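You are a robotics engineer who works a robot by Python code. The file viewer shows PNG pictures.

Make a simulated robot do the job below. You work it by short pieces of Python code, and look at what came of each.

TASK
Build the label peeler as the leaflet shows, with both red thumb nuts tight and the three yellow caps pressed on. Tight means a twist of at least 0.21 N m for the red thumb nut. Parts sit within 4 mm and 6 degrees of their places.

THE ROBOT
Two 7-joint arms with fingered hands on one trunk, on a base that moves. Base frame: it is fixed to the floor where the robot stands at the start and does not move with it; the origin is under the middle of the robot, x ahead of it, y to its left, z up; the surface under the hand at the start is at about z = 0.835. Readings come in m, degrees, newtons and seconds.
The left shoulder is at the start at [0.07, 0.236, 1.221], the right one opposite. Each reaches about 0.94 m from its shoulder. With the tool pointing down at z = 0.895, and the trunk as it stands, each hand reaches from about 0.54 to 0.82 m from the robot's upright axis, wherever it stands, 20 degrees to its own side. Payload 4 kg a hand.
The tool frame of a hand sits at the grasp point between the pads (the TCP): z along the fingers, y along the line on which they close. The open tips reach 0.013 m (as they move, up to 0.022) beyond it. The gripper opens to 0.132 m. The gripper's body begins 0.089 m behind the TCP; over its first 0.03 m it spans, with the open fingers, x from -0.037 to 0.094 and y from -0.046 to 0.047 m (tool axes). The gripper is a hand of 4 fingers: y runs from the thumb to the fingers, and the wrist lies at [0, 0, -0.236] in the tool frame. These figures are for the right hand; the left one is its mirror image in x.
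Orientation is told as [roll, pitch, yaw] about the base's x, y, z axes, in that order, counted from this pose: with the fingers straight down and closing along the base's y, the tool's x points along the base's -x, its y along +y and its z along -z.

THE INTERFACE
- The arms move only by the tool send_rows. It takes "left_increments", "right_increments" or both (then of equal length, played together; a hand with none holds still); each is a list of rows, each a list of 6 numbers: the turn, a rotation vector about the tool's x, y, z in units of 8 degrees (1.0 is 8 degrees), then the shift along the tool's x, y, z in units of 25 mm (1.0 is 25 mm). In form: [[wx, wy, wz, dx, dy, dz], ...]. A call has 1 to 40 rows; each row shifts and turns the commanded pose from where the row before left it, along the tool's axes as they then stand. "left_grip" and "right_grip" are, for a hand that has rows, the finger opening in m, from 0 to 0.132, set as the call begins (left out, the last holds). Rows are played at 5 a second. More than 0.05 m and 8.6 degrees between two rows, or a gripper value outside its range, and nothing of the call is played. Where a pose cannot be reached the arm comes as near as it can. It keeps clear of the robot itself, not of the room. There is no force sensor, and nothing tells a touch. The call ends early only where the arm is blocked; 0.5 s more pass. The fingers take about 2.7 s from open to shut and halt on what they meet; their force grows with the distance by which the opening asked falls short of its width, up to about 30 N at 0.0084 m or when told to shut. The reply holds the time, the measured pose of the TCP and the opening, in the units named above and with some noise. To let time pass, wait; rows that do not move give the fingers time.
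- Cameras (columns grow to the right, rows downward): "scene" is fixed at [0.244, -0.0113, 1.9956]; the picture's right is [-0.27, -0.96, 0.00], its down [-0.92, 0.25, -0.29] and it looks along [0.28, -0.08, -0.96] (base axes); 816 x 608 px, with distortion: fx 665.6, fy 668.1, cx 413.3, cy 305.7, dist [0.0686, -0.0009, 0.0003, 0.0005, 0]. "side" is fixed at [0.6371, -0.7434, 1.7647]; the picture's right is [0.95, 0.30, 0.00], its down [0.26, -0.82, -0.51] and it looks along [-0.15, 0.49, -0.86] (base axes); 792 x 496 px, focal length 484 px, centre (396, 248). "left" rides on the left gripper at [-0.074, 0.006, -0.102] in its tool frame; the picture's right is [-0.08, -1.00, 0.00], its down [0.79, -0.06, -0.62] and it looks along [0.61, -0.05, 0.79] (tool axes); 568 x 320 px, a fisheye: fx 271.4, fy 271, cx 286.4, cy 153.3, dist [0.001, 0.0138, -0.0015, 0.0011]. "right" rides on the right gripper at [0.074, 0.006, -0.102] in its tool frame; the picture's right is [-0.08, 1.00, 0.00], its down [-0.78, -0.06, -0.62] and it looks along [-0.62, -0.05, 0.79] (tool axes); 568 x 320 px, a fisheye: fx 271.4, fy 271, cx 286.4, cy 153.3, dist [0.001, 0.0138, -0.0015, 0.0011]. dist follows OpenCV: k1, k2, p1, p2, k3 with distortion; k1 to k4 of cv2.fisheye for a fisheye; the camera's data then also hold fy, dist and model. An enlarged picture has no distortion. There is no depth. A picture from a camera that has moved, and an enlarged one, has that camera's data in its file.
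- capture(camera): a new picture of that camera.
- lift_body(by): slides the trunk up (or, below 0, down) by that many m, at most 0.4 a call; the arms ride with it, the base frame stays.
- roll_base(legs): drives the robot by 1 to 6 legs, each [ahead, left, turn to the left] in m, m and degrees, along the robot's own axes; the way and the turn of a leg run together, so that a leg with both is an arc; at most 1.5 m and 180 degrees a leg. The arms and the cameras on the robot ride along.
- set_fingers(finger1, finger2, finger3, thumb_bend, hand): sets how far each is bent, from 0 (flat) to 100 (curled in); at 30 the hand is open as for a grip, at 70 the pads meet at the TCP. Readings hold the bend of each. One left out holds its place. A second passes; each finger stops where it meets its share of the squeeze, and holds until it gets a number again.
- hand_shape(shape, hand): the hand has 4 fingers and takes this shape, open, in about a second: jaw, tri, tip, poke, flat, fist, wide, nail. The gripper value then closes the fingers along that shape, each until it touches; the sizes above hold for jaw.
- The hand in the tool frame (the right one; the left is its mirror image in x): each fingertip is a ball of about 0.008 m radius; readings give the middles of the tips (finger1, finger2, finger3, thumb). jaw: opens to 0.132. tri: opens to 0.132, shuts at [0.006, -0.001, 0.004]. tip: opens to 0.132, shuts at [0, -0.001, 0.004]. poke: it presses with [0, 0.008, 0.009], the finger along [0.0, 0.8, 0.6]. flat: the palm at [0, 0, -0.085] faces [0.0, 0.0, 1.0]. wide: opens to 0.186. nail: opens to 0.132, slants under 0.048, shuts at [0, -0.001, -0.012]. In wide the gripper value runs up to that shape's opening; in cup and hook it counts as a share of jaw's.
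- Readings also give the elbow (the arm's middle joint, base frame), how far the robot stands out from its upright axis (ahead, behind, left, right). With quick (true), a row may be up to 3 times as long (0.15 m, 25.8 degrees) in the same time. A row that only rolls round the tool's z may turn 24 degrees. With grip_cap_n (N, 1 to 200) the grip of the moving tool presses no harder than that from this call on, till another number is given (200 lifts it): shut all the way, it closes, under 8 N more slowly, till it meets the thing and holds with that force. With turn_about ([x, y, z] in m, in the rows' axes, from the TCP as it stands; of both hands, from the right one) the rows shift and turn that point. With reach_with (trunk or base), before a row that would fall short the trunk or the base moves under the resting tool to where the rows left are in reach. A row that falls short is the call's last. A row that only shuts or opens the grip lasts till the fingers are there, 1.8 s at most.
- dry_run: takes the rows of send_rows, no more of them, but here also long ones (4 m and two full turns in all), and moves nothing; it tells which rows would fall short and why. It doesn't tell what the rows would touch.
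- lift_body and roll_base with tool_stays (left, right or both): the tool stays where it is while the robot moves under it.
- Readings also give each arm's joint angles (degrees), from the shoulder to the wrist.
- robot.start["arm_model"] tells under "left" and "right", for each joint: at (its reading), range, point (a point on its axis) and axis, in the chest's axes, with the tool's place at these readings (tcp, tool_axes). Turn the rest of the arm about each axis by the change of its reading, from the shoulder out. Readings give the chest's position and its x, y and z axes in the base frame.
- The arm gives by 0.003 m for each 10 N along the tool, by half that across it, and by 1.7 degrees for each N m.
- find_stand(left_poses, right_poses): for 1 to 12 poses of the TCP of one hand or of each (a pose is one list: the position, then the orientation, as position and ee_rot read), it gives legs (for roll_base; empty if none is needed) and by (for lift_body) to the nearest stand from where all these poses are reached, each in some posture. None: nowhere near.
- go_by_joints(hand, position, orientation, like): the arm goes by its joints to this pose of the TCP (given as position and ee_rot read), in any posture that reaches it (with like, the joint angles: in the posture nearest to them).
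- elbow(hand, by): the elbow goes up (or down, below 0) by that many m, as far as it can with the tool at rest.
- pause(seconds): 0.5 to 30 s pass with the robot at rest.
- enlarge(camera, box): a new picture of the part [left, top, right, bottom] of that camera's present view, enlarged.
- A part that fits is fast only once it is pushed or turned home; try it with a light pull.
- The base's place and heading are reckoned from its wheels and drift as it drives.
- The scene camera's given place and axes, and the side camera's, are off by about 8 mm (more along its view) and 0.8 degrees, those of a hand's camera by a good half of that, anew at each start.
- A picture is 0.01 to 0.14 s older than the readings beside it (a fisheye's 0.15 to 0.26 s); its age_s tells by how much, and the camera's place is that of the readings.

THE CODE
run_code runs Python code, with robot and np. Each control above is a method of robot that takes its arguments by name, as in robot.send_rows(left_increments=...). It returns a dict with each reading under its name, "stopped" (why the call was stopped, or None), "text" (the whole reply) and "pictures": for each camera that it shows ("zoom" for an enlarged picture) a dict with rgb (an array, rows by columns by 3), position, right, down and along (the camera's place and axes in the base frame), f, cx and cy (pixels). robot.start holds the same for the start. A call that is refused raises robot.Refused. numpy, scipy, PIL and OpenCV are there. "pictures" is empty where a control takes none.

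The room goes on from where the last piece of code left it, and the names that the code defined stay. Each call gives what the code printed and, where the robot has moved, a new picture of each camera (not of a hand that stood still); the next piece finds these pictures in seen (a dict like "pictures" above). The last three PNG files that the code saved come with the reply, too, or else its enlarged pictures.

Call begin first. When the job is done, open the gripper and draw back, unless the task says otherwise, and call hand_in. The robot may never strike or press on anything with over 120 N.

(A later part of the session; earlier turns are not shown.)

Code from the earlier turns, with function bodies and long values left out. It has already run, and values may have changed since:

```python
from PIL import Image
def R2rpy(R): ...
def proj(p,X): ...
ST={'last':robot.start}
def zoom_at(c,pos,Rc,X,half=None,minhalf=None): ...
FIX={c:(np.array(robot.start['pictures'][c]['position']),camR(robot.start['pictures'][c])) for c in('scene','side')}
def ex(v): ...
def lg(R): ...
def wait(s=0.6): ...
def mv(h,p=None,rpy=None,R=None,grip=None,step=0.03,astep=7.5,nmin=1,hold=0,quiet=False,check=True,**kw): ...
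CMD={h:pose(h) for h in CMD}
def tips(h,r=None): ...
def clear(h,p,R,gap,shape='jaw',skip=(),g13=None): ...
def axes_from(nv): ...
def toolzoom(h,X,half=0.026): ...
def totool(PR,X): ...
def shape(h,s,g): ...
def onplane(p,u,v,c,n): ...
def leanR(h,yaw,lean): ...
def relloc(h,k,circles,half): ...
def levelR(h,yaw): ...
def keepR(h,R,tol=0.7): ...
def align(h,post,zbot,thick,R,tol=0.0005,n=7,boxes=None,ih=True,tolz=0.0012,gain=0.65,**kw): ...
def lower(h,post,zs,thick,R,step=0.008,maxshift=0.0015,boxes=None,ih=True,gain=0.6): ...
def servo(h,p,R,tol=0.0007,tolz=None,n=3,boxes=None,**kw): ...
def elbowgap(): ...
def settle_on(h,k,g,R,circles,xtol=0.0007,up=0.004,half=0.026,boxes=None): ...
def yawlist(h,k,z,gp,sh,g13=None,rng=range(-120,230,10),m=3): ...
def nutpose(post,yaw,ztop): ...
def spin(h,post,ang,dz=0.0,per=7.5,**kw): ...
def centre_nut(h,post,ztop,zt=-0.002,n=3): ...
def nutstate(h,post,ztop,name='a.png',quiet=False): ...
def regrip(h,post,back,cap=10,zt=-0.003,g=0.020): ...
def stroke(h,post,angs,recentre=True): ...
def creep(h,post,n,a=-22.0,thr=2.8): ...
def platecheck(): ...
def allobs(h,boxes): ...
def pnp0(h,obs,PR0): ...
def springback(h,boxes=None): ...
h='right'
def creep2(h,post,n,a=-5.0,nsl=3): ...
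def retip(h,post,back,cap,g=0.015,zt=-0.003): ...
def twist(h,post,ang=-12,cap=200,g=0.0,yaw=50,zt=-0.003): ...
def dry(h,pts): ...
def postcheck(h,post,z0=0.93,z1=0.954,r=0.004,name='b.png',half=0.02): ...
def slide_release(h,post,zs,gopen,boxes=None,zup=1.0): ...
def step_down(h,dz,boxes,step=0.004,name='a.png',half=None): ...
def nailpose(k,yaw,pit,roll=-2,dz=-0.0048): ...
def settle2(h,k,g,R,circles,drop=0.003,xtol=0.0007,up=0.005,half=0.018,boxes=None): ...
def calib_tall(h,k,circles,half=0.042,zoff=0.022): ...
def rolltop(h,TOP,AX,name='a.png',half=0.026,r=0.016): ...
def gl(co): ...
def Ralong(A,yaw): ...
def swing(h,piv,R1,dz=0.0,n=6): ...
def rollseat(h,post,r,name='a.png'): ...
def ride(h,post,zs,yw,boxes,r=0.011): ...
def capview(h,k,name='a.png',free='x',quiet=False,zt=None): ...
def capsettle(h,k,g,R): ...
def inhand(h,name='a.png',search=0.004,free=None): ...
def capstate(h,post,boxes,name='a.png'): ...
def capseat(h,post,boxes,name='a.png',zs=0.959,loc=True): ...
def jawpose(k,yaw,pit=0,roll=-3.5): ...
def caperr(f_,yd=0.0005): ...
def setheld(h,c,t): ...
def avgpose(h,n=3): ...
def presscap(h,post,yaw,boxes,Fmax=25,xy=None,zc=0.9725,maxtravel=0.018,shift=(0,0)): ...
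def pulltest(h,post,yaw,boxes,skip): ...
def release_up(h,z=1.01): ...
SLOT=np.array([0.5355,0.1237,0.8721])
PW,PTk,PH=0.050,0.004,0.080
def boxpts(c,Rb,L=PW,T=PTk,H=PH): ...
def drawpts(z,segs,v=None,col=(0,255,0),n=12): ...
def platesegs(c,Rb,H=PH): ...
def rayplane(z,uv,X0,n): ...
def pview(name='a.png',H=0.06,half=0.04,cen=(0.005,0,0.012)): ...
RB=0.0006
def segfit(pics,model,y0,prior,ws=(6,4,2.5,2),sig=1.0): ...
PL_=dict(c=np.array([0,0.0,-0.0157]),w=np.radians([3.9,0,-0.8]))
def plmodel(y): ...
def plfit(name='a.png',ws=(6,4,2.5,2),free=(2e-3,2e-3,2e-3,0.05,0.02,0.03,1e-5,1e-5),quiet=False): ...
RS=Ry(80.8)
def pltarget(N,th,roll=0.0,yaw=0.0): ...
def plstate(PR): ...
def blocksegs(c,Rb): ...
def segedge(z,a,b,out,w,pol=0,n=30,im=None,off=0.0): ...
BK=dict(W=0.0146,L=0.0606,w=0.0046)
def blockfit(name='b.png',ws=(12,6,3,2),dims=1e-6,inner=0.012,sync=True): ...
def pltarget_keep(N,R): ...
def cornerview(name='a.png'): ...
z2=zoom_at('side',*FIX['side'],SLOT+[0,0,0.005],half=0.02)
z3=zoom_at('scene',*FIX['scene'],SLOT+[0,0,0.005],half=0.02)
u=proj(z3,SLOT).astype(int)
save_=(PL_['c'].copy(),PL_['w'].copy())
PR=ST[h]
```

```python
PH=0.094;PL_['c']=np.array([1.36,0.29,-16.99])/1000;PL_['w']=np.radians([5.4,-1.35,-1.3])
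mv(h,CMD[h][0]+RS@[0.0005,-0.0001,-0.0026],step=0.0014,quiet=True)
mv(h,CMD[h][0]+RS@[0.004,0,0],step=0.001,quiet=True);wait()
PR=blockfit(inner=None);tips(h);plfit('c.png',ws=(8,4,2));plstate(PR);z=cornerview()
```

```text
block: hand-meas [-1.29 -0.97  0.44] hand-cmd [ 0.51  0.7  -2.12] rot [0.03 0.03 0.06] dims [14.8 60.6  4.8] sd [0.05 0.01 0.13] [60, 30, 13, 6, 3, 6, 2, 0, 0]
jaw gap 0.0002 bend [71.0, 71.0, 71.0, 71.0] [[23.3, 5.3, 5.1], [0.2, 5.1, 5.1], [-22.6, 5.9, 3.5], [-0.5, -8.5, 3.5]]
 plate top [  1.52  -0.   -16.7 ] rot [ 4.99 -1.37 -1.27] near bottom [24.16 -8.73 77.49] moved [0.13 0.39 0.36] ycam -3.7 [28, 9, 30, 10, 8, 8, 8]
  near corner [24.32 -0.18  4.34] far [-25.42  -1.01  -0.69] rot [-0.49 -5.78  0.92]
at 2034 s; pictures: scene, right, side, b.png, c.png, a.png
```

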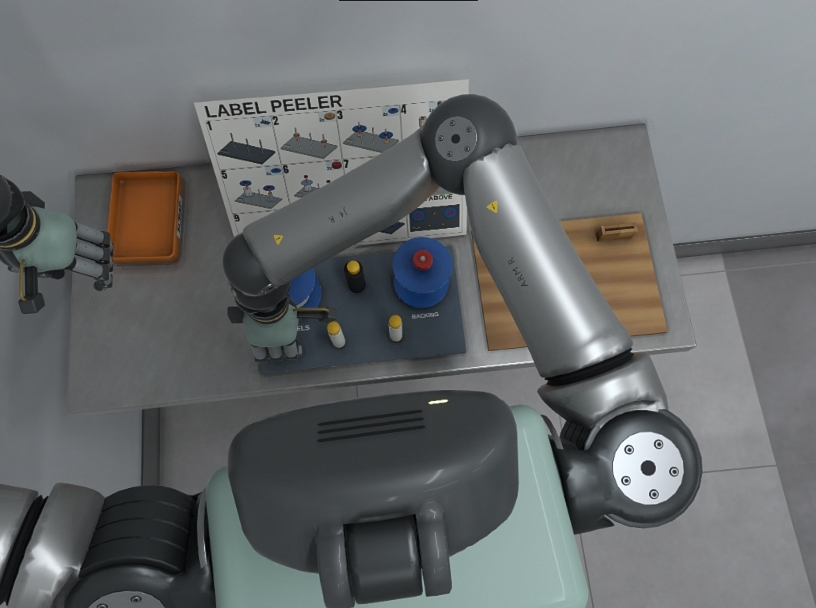

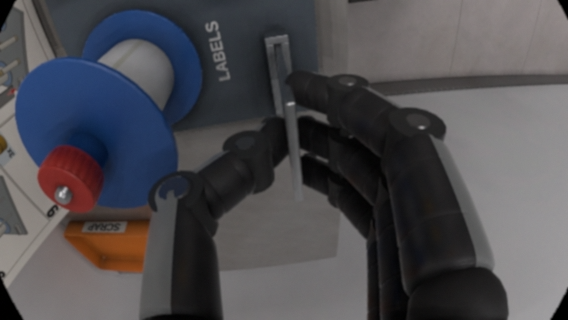

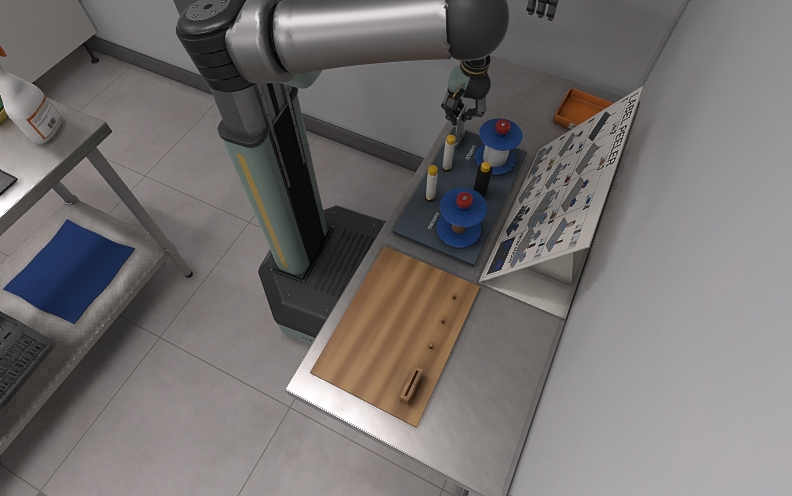

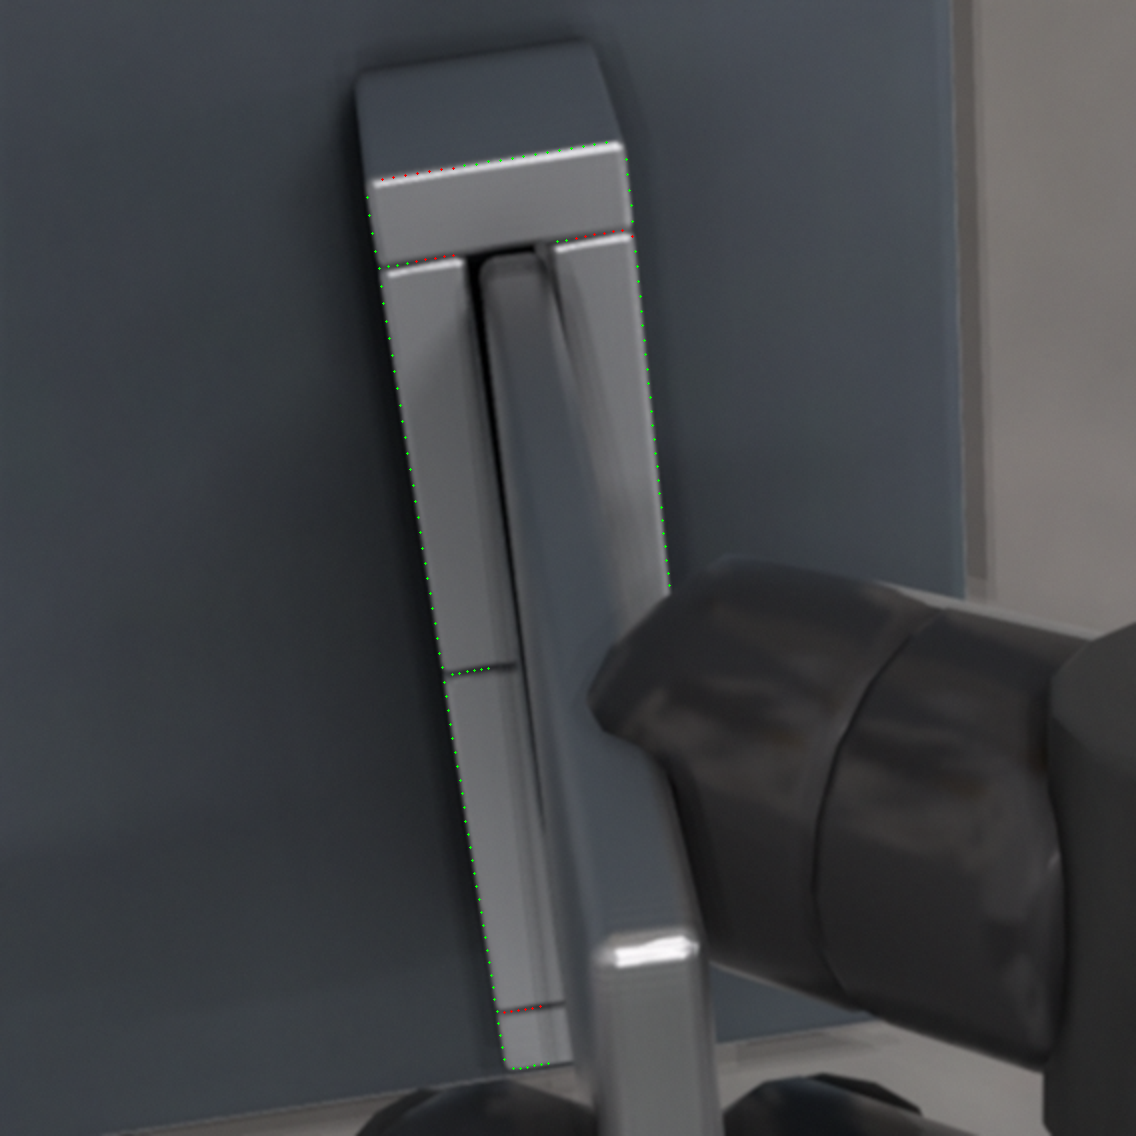

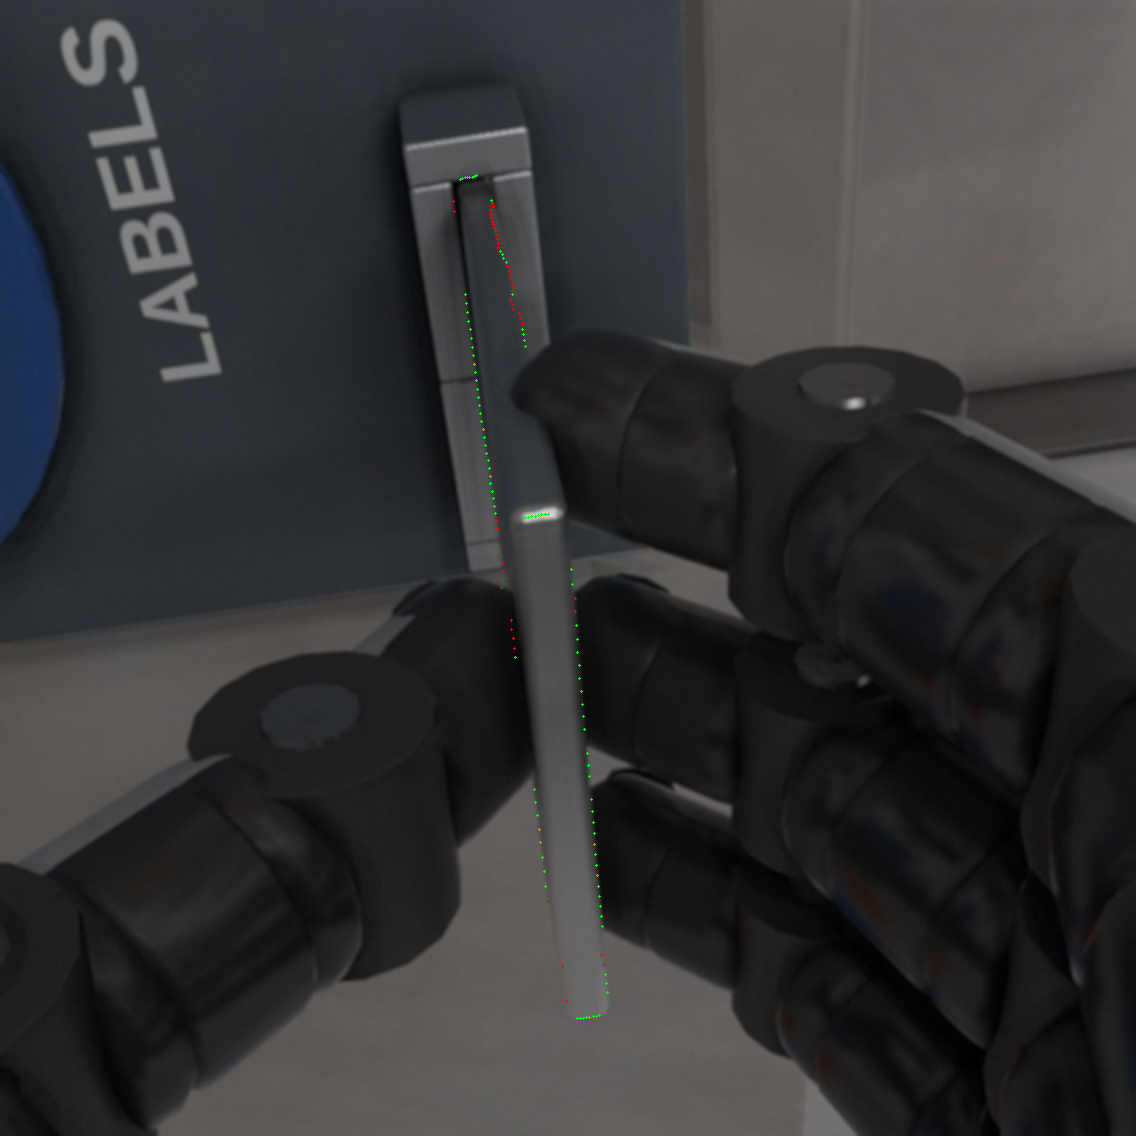

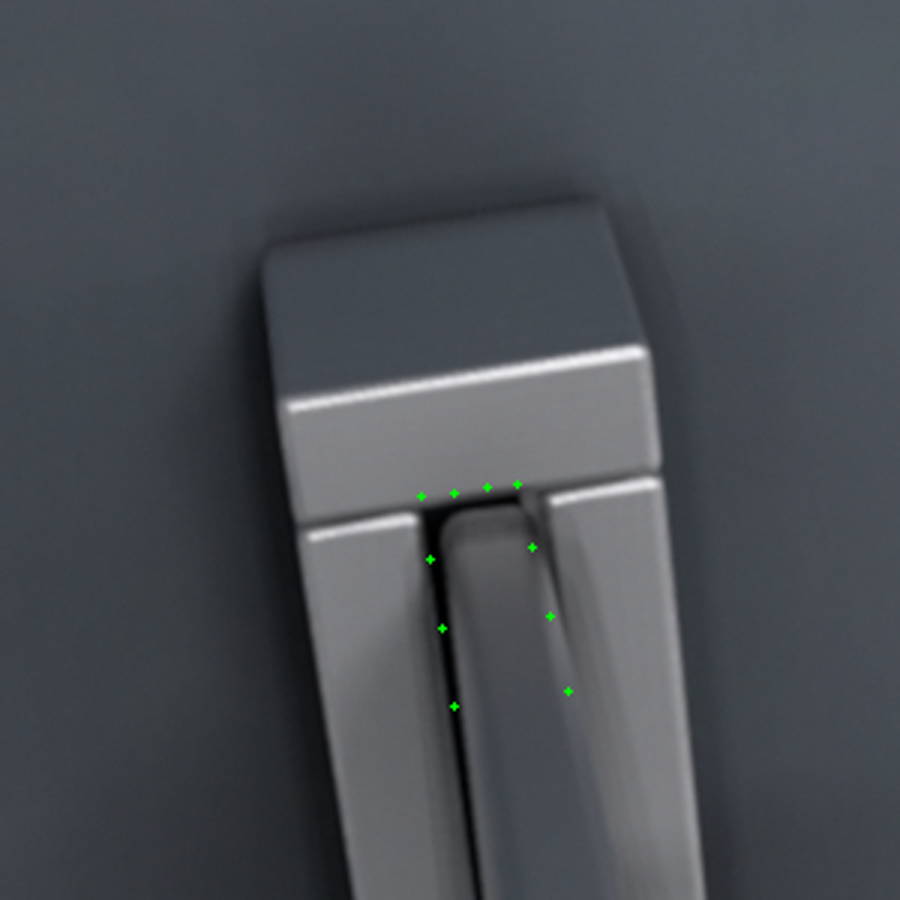

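```python
PL_['w'][1]-=np.radians(0.45)
mv(h,CMD[h][0]+RS@[0.002,0,0],step=0.001,quiet=True);wait()
PR=blockfit(inner=None);z=cornerview('c.png');N,_=plstate(PR)
def rotcorner(dth,shift=(0,0,0),n=4):
    B=PL_['c']+ex(PL_['w'])@[0.025,0,PH];p0,Ra=CMD[h];piv=p0+Ra@B;Q=RS@ex([0,np.radians(dth),0])@RS.T;Rb=Q@Ra
    mv(h,piv+RS@np.array(shift)-Rb@B,R=Rb,nmin=n,step=0.002,quiet=True);wait()
rotcorner(3.0)
PR=blockfit(inner=None);tips(h);N,_=plstate(PR)
def topview(name='a.png'):
    z=toolzoom(h,[0.009,0,0.001],0.043);Image.fromarray(drawpts(z,platesegs(PL_['c'],ex(PL_['w']),PH),n=5)).resize((1136,1136),Image.BICUBIC).save(name)
topview()
def sideview(name='b.png'):
    z2=zoom_at('side',*FIX['side'],SLOT+[0,0,0.02],half=0.02);u=proj(z2,SLOT).astype(int);Image.fromarray(z2['rgb'][max(0,u[1]-230):u[1]+90,u[0]-120:u[0]+140]).resize((780,960),Image.BICUBIC).save(name)
sideview()
```

```text
block: hand-meas [-0.86  0.48  0.55] hand-cmd [ 0.05  2.93 -0.28] rot [ 0.   -0.02  0.07] dims [14.8 60.6  4.8] sd [0.1  0.01 0.18] [59, 29, 0, 5, 0, 0, 0, 1, 0]
  near corner [22.6   0.31  4.76] far [-27.1   -0.52  -0.71] rot [-0.55 -6.28  0.92]
 block: hand-meas [-0.75  1.08  0.48] hand-cmd [ 0.75 -0.89 -0.55] rot [ 0.01 -0.06 -0.03] dims [14.8 60.6  4.8] sd [0.07 0.01 0.16] [58, 26, 1, 1, 0, 0, 0, 0, 0]
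jaw gap 0.0002 bend [71.0, 71.0, 71.0, 71.0] [[23.3, 5.3, 5.1], [0.2, 5.1, 5.1], [-22.3, 5.6, 4.0], [-0.5, -8.5, 3.5]]
  near corner [23.69 -0.64  5.22] far [-26.24  -1.22   2.58] rot [-0.56 -3.04  0.65]
at 2037 s; pictures: scene, right, side, c.png, a.png, b.png
```

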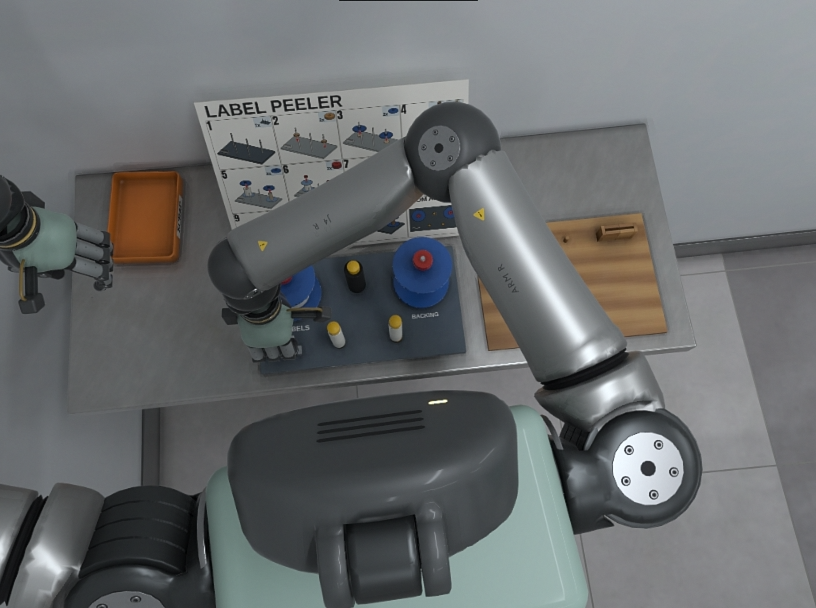

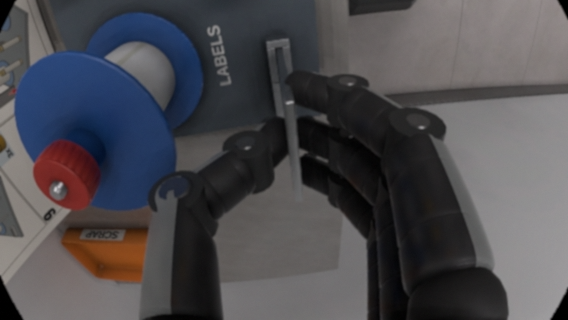

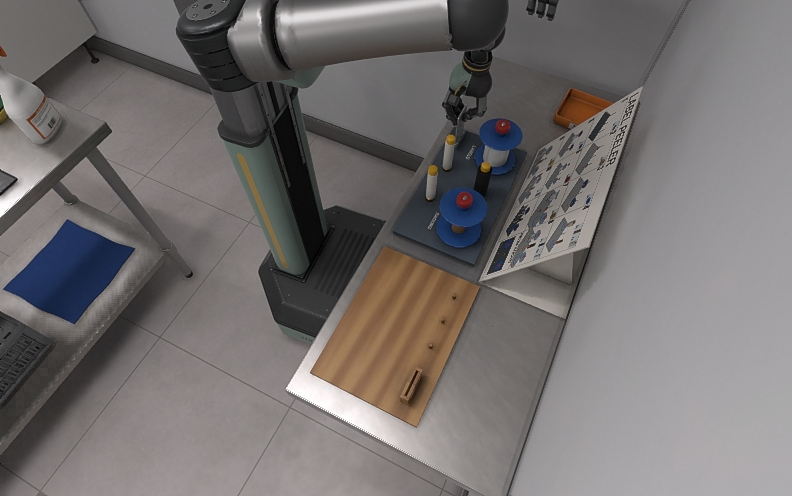

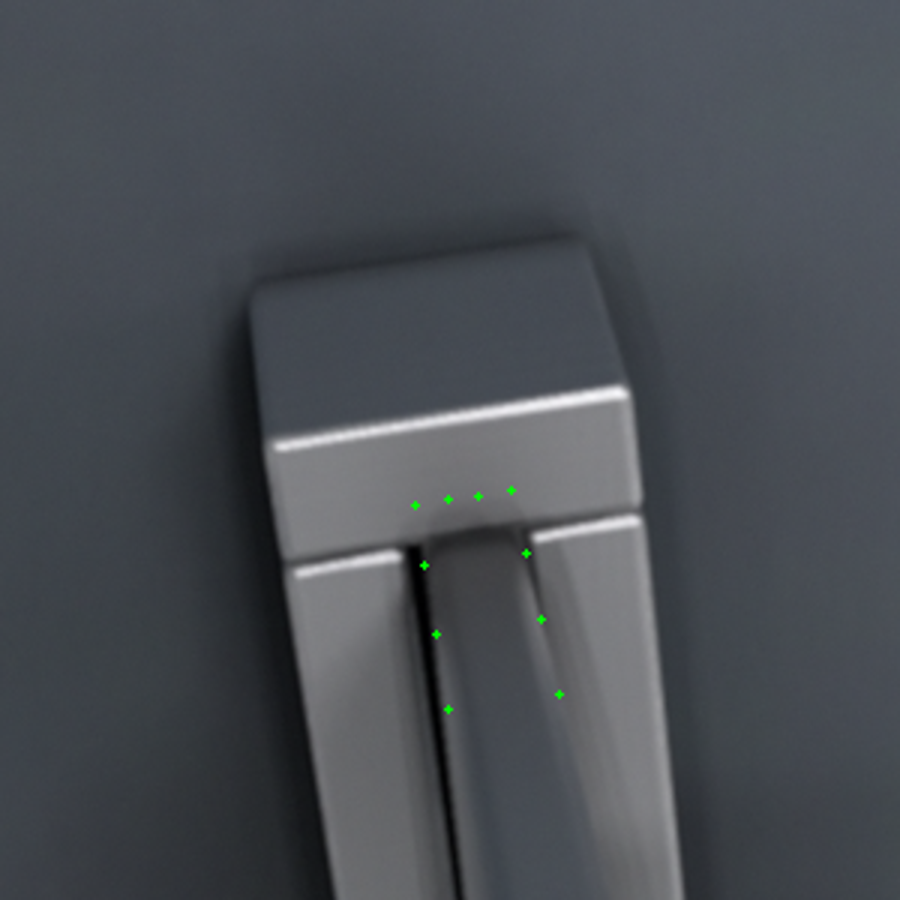

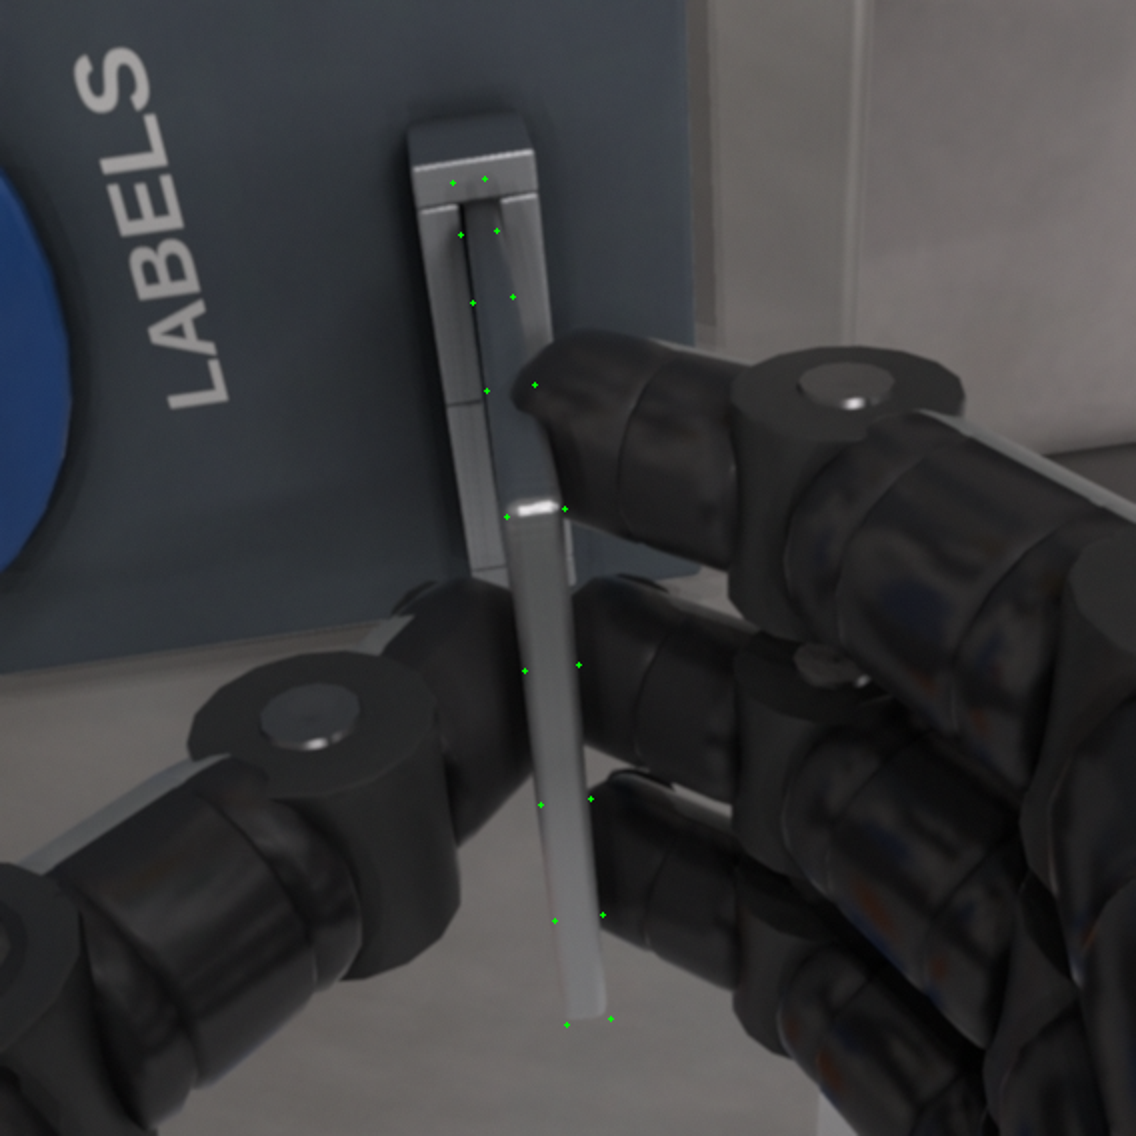

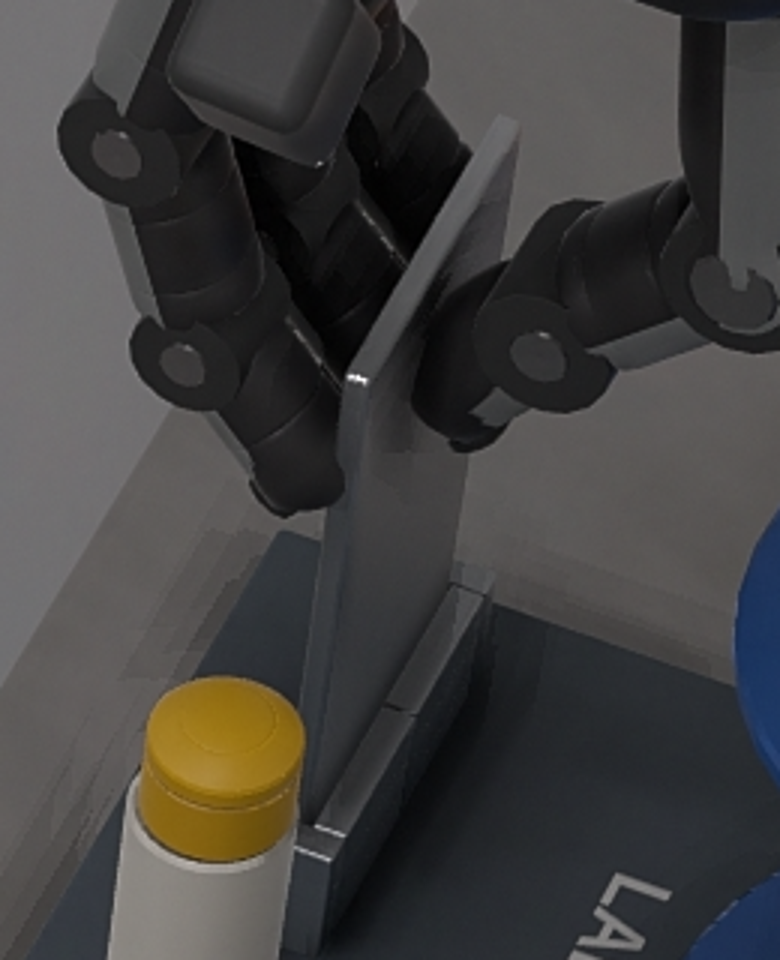

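```python
BK['off']=np.array([0.0008,0.0012,-0.0006])
def infit(name='a.png',ws=(10,5,3,2)):
    """plate standing in the slot: lean and depth from its top edge"""
    PR=ST[h];z=toolzoom(h,[0.009,0,0.001],0.043);Q=PR[1].T@RS;o=totool(PR,SLOT)
    def pz(y):
        Rpl=ex([0,0,y[3]])@ex([y[2],0,0])@ex([0,y[0],0]);N=np.array([0.025+0.5*y[1]*np.sin(y[0])*1.0,y[4],y[1]]);c=N-Rpl@[0.025,0,PH];return o+Q@c,Q@Rpl
    def model(y):
        c,Rb=pz(y);P=lambda a,b,d:c+Rb@np.array([a,b,d]);L=PW/2-RB;t=PTk/2-RB;X,Y,Z=Rb.T
        return [(0,P(L-.002,s*t,RB),P(-L+.002,s*t,RB),s*Y,0,40,RB,1) for s in(-1,1)]+[(0,P(-L,-0.001,RB),P(-L,0.001,RB),-X,0,8,RB,1),(0,P(L+.0003,-0.0008,.0003),P(L+.0003,0.0008,.0003),X,'ridge',8,0,1)]
    # start: keep the top where the last in-hand pose has it
    ct=RS.T@(PR[0]+PR[1]@PL_['c']-SLOT);y0=np.array([-(ct[0]-0.0)/PH,ct[2]+PH,ct[1]/PH,0,0])
    y,sd,inl,vis=segfit([z],model,y0,np.array([0.05,0.01,0.05,0.005,0.0002]),ws=ws)
    c,Rb=pz(y);c_old=PL_['c'];PL_['c']=c;PL_['w']=lg(Rb);Image.fromarray(vis[0]).save(name)
    print('  in slot: lean %.2f roll %.2f yaw %.2f depth %.1f'%(*np.degrees(y[[0,2,3]]),y[1]*1000),'top in hand',(c*1000).round(2),np.degrees(PL_['w']).round(2),'moved',((c-c_old)*1000).round(2),[i[0] for i in inl]);return y
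PR=blockfit(inner=None,ws=(16,8,3,2));plstate(PR);y=infit()
```

```text
block: hand-meas [-1.16 -1.27  0.86] hand-cmd [-0.41 -2.35  0.38] rot [ 0.02 -0.27 -0.02] dims [14.8 60.6  4.8] sd [0.06 0.01 0.15] [60, 27, 14, 1, 2, 6, 1, 0, 6]
  near corner [26.36 -0.61  4.76] far [-23.57  -1.18   2.3 ] rot [-0.56 -2.82  0.64]
  in slot: lean -3.77 roll -1.05 yaw 0.72 depth 5.5 top in hand [  1.56  -0.25 -16.3 ] [ 4.51 -2.77 -1.2 ] moved [ 0.04 -0.25  0.4 ] [14, 36, 8, 8]
at 2037 s; pictures: b.png, a.png
```

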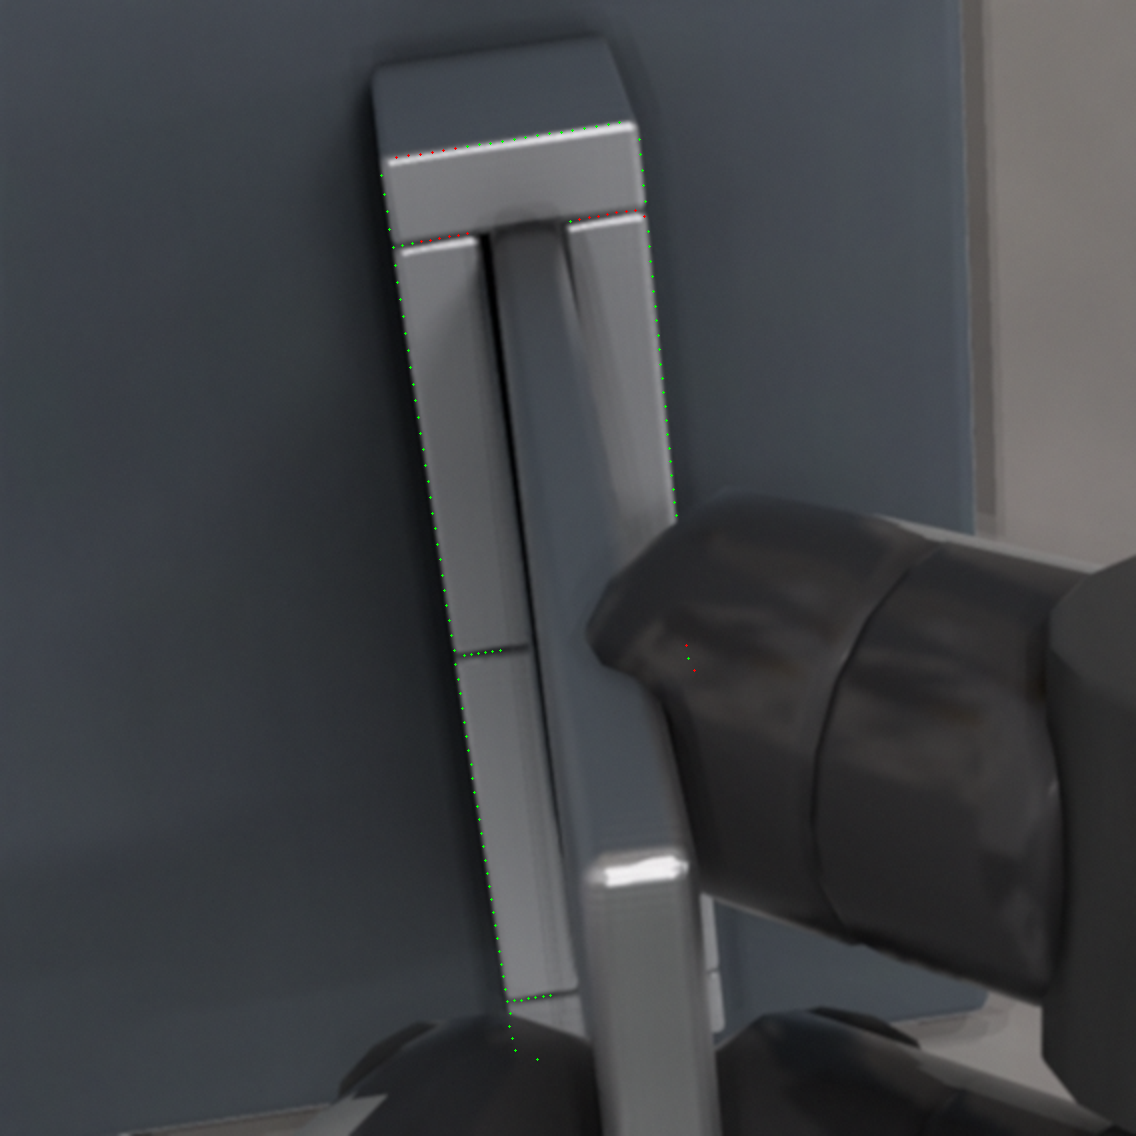

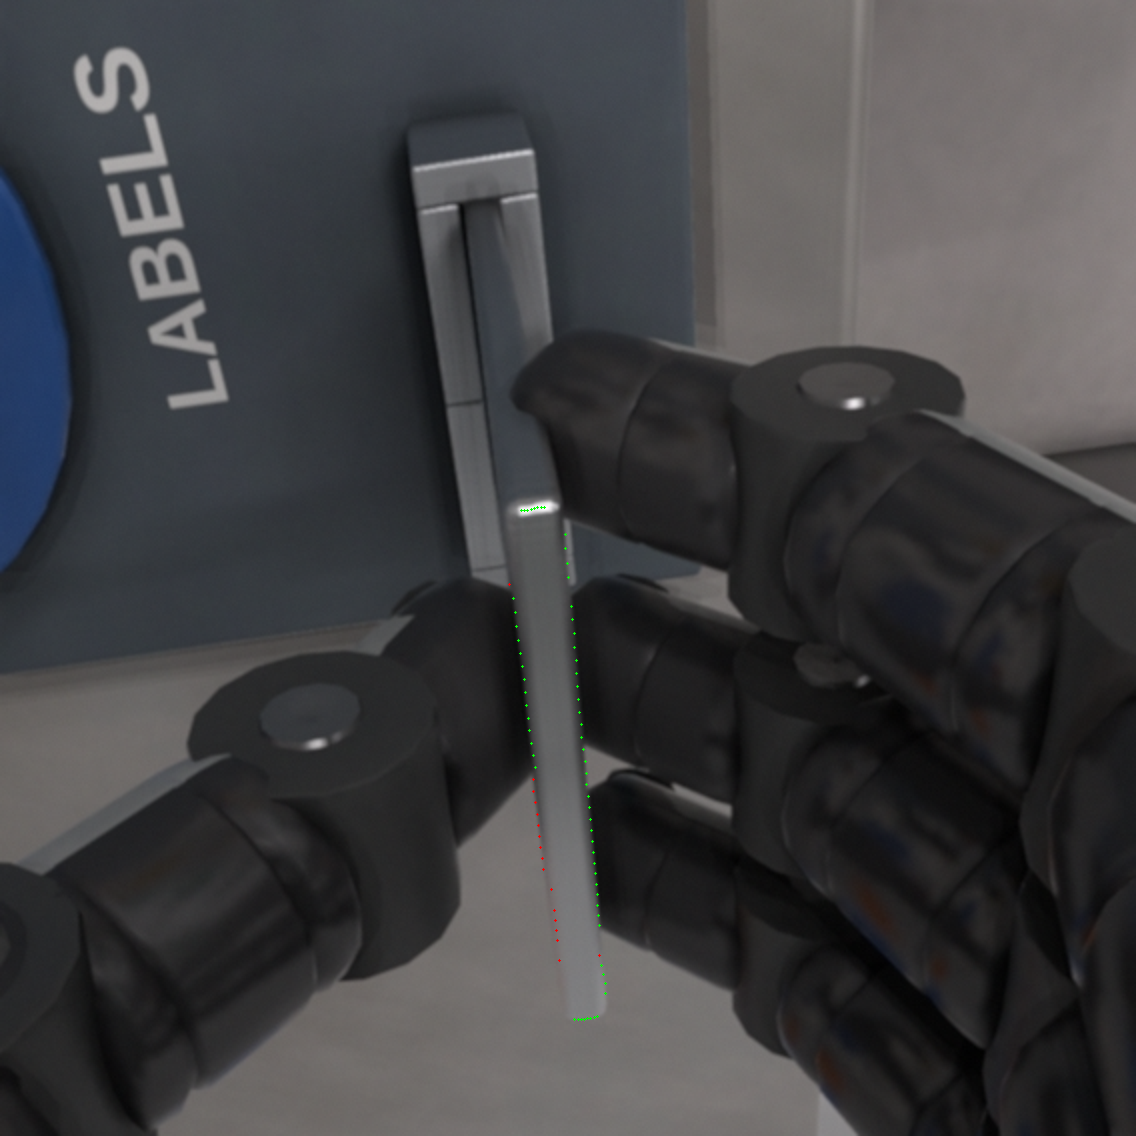

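```python
PL_['w'][2]=np.radians(-1.5)
p,R=pltarget([0.025,0,0.0075],0);print(p-CMD[h][0],R2rpy(R),clear(h,p-[0,0,0.014],R,0.002,'jaw'))
mv(h,p,R=R,nmin=5,step=0.002,quiet=True);wait()
PR=blockfit(inner=None,ws=(14,8,3,2));y=infit()
p=pltarget_keep([0.025,0,0.013],CMD[h][1]) if abs(y[0])<0.02 else None
if p is not None:
    ct=SLOT+RS@[0,0,0.013-PH];p=ct-CMD[h][1]@PL_['c']
    mv(h,p,step=0.002,quiet=True);wait();PR=blockfit(inner=None,ws=(14,8,3,2));y=infit();tips(h)
sideview('c.png')
```

```text
[-0.0009  0.0052 -0.0035] [ 4.4727  2.8271 79.4094] (np.float64(12.6), 'dL2')
 block: hand-meas [-0.57 -1.97  0.83] hand-cmd [-0.92  0.01  1.22] rot [ 0.02 -0.02  0.07] dims [14.8 60.6  4.8] sd [0.05 0.01 0.13] [55, 28, 14, 0, 2, 6, 1, 0, 2]
  in slot: lean -0.05 roll 1.02 yaw 0.85 depth 6.6 top in hand [  1.44   0.06 -16.  ] [ 5.35 -2.75 -0.96] moved [-0.12  0.31  0.3 ] [19, 31, 8, 8]
 block: hand-meas [-1.21 -0.58  0.84] hand-cmd [ 0.68 -0.06 -0.85] rot [ 0.03 -0.02  0.02] dims [14.8 60.6  4.8] sd [0.05 0.01 0.13] [52, 22, 15, 0, 2, 6, 1, 0, 0]
  in slot: lean 0.05 roll -0.63 yaw 0.69 depth 13.8 top in hand [  1.41  -0.59 -16.07] [ 3.72 -2.63 -1.11] moved [-0.03 -0.65 -0.07] [22, 36, 8, 8]
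jaw gap 0.0002 bend [71.0, 71.0, 71.0, 71.0] [[23.3, 5.3, 5.1], [0.2, 5.1, 5.1], [-22.3, 5.6, 4.0], [-0.5, -8.5, 3.5]]
at 2040 s; pictures: scene, right, side, b.png, a.png, c.png
```

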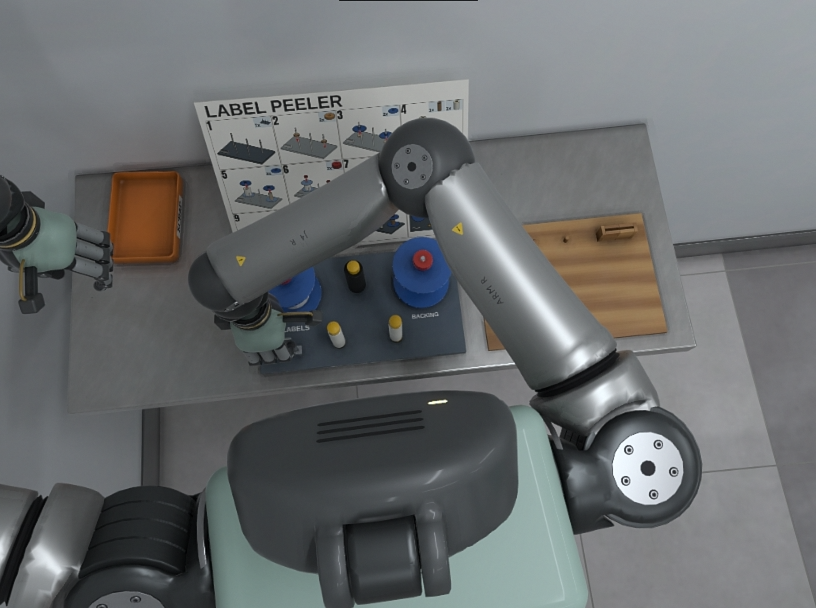

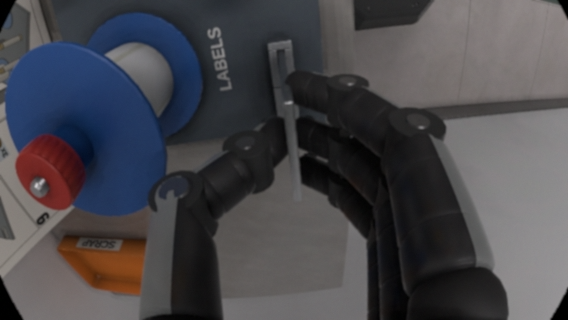

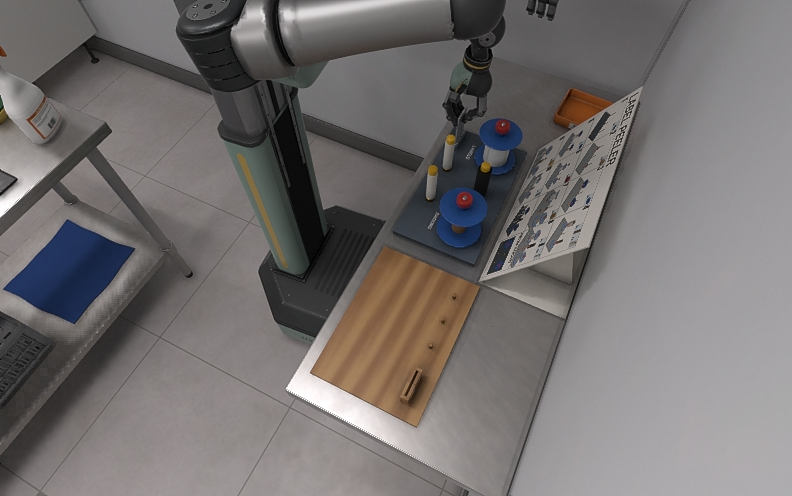

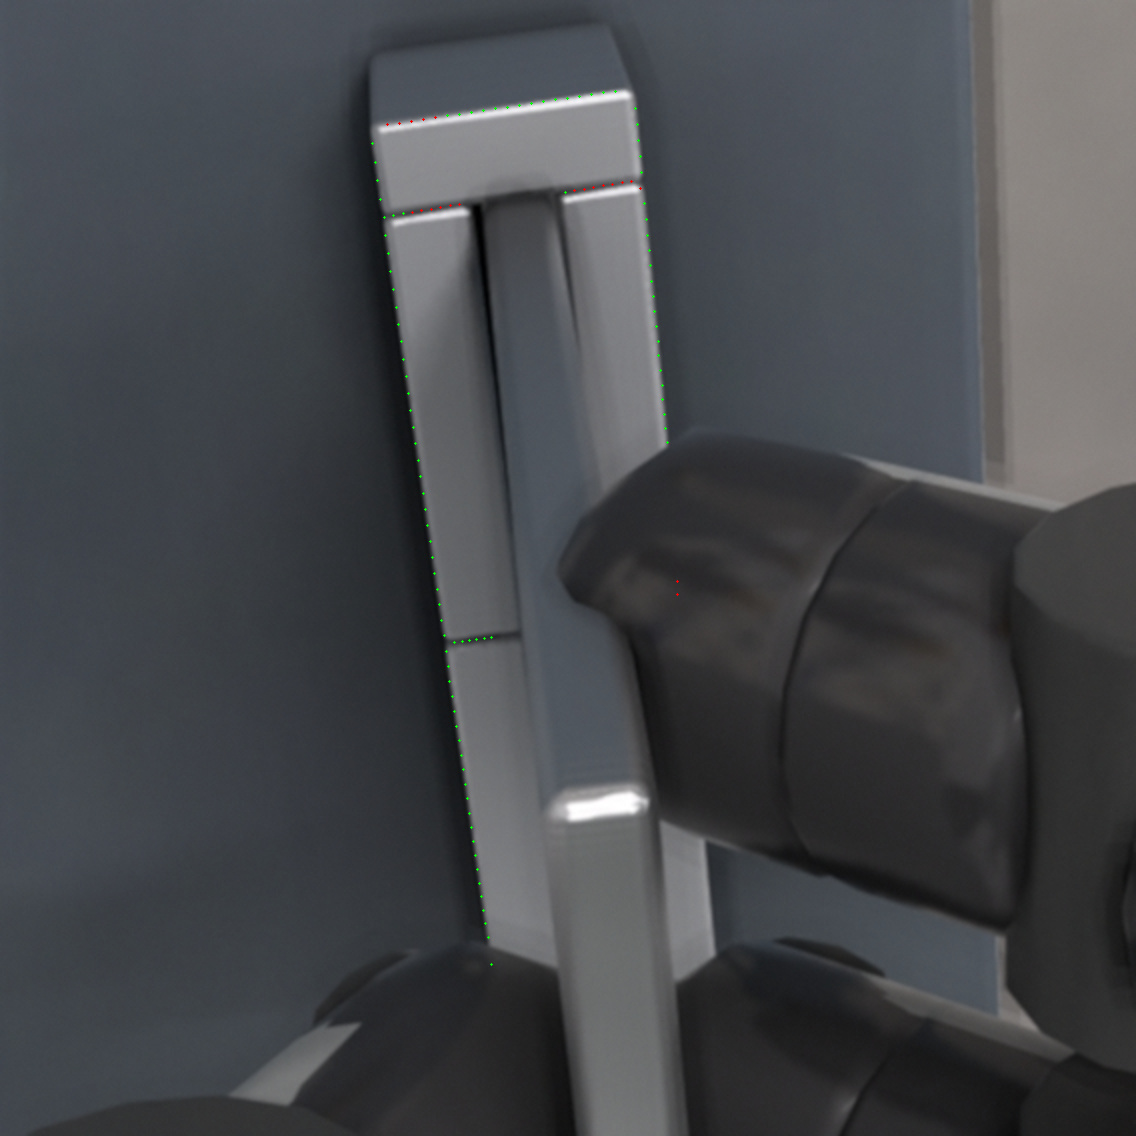

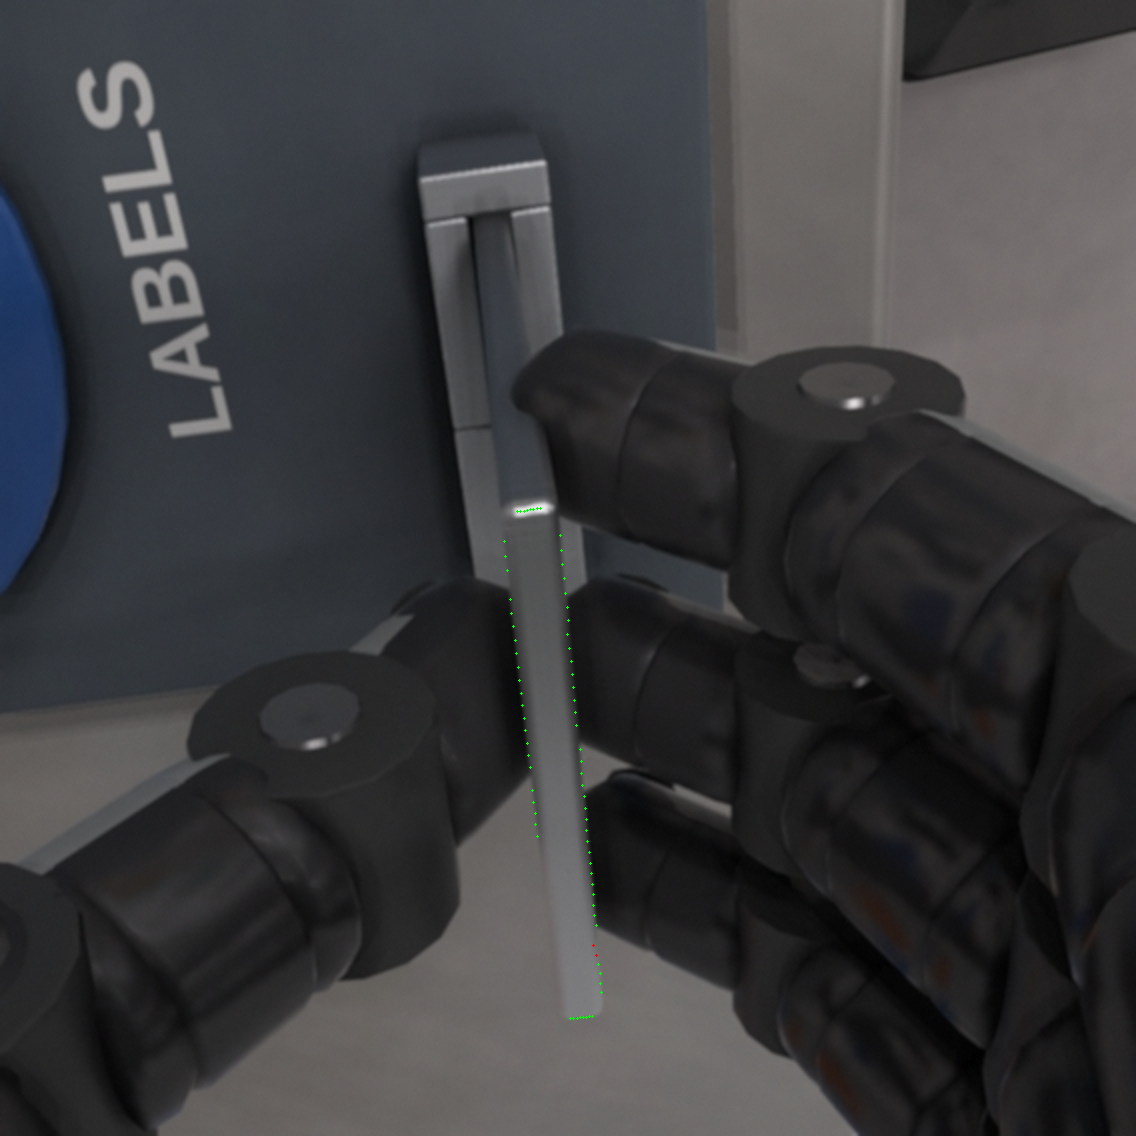

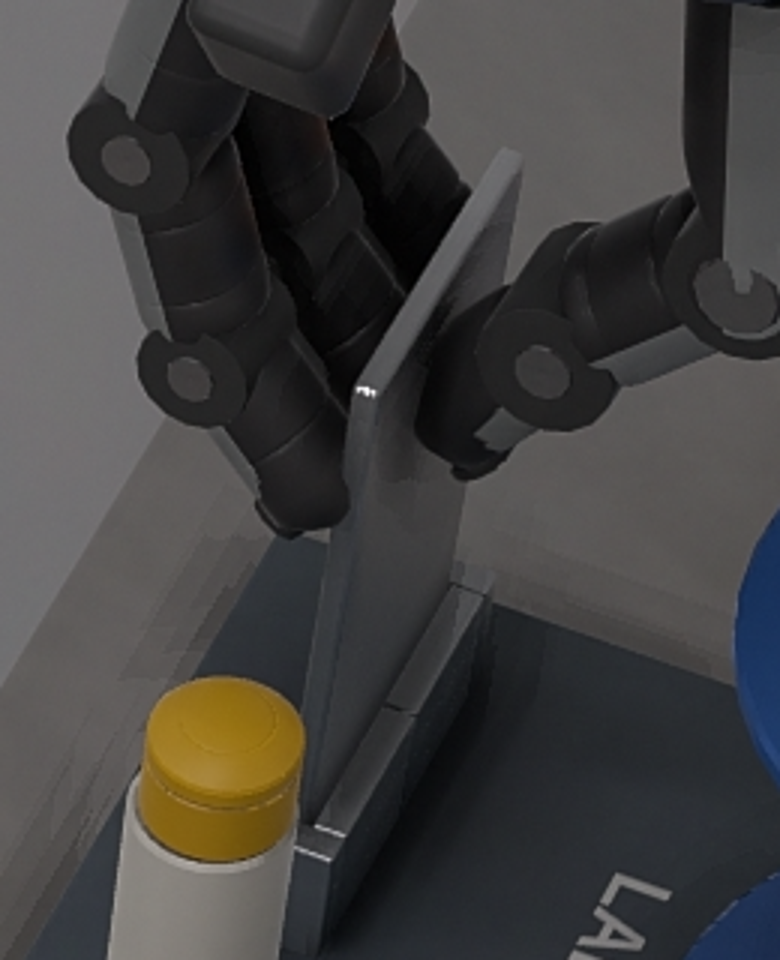

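```python
d_prev=y[1]
for i in range(5):
    ct=SLOT+RS@[0,0,d_prev+0.003-PH];p=ct-CMD[h][1]@PL_['c'];dl=p-CMD[h][0];dl[:2]*=0.5;dl[2]=-0.003
    mv(h,CMD[h][0]+dl,step=0.0015,quiet=True);wait();PR=blockfit(inner=None,ws=(14,8,3,2));y=infit()
    if y[1]-d_prev<0.001: print('stopped');break
    d_prev=y[1]
tips(h);sideview('c.png')
```

```text
block: hand-meas [-0.12 -2.32  1.67] hand-cmd [-0.14 -0.72 -0.57] rot [ 0.03 -0.02  0.08] dims [14.8 60.6  4.8] sd [0.05 0.01 0.14] [48, 22, 15, 0, 1, 6, 1, 0, 0]
  in slot: lean -0.63 roll -0.07 yaw 0.83 depth 17.6 top in hand [  1.62  -0.38 -16.08] [ 4.37 -3.21 -1.02] moved [ 0.21  0.2  -0.01] [15, 37, 8, 8]
 block: hand-meas [-0.74 -1.5   0.33] hand-cmd [-0.17  0.22  0.86] rot [ 0.03 -0.01  0.07] dims [14.8 60.6  4.8] sd [0.05 0.02 0.13] [48, 22, 14, 0, 2, 6, 0, 0, 0]
  in slot: lean -0.04 roll 0.24 yaw 0.80 depth 19.5 top in hand [  1.43  -0.33 -16.14] [ 4.59 -2.72 -1.02] moved [-0.19  0.05 -0.06] [16, 34, 8, 8]
 block: hand-meas [ 0.01 -1.85  1.98] hand-cmd [-0.08  0.53  2.25] rot [ 0.03 -0.02  0.02] dims [14.8 60.6  4.8] sd [0.05 0.02 0.13] [48, 21, 16, 0, 2, 6, 0, 0, 0]
  in slot: lean 0.31 roll 0.33 yaw 0.78 depth 19.6 top in hand [  1.47  -0.29 -16.61] [ 4.68 -2.38 -1.08] moved [ 0.04  0.04 -0.47] [13, 35, 8, 8]
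stopped
jaw gap 0.0002 bend [71.0, 71.0, 71.0, 71.0] [[23.3, 5.3, 5.1], [-0.1, 5.1, 3.5], [-22.3, 5.6, 4.0], [-0.5, -8.5, 3.5]]
at 2045 s; pictures: scene, right, side, b.png, a.png, c.png
```

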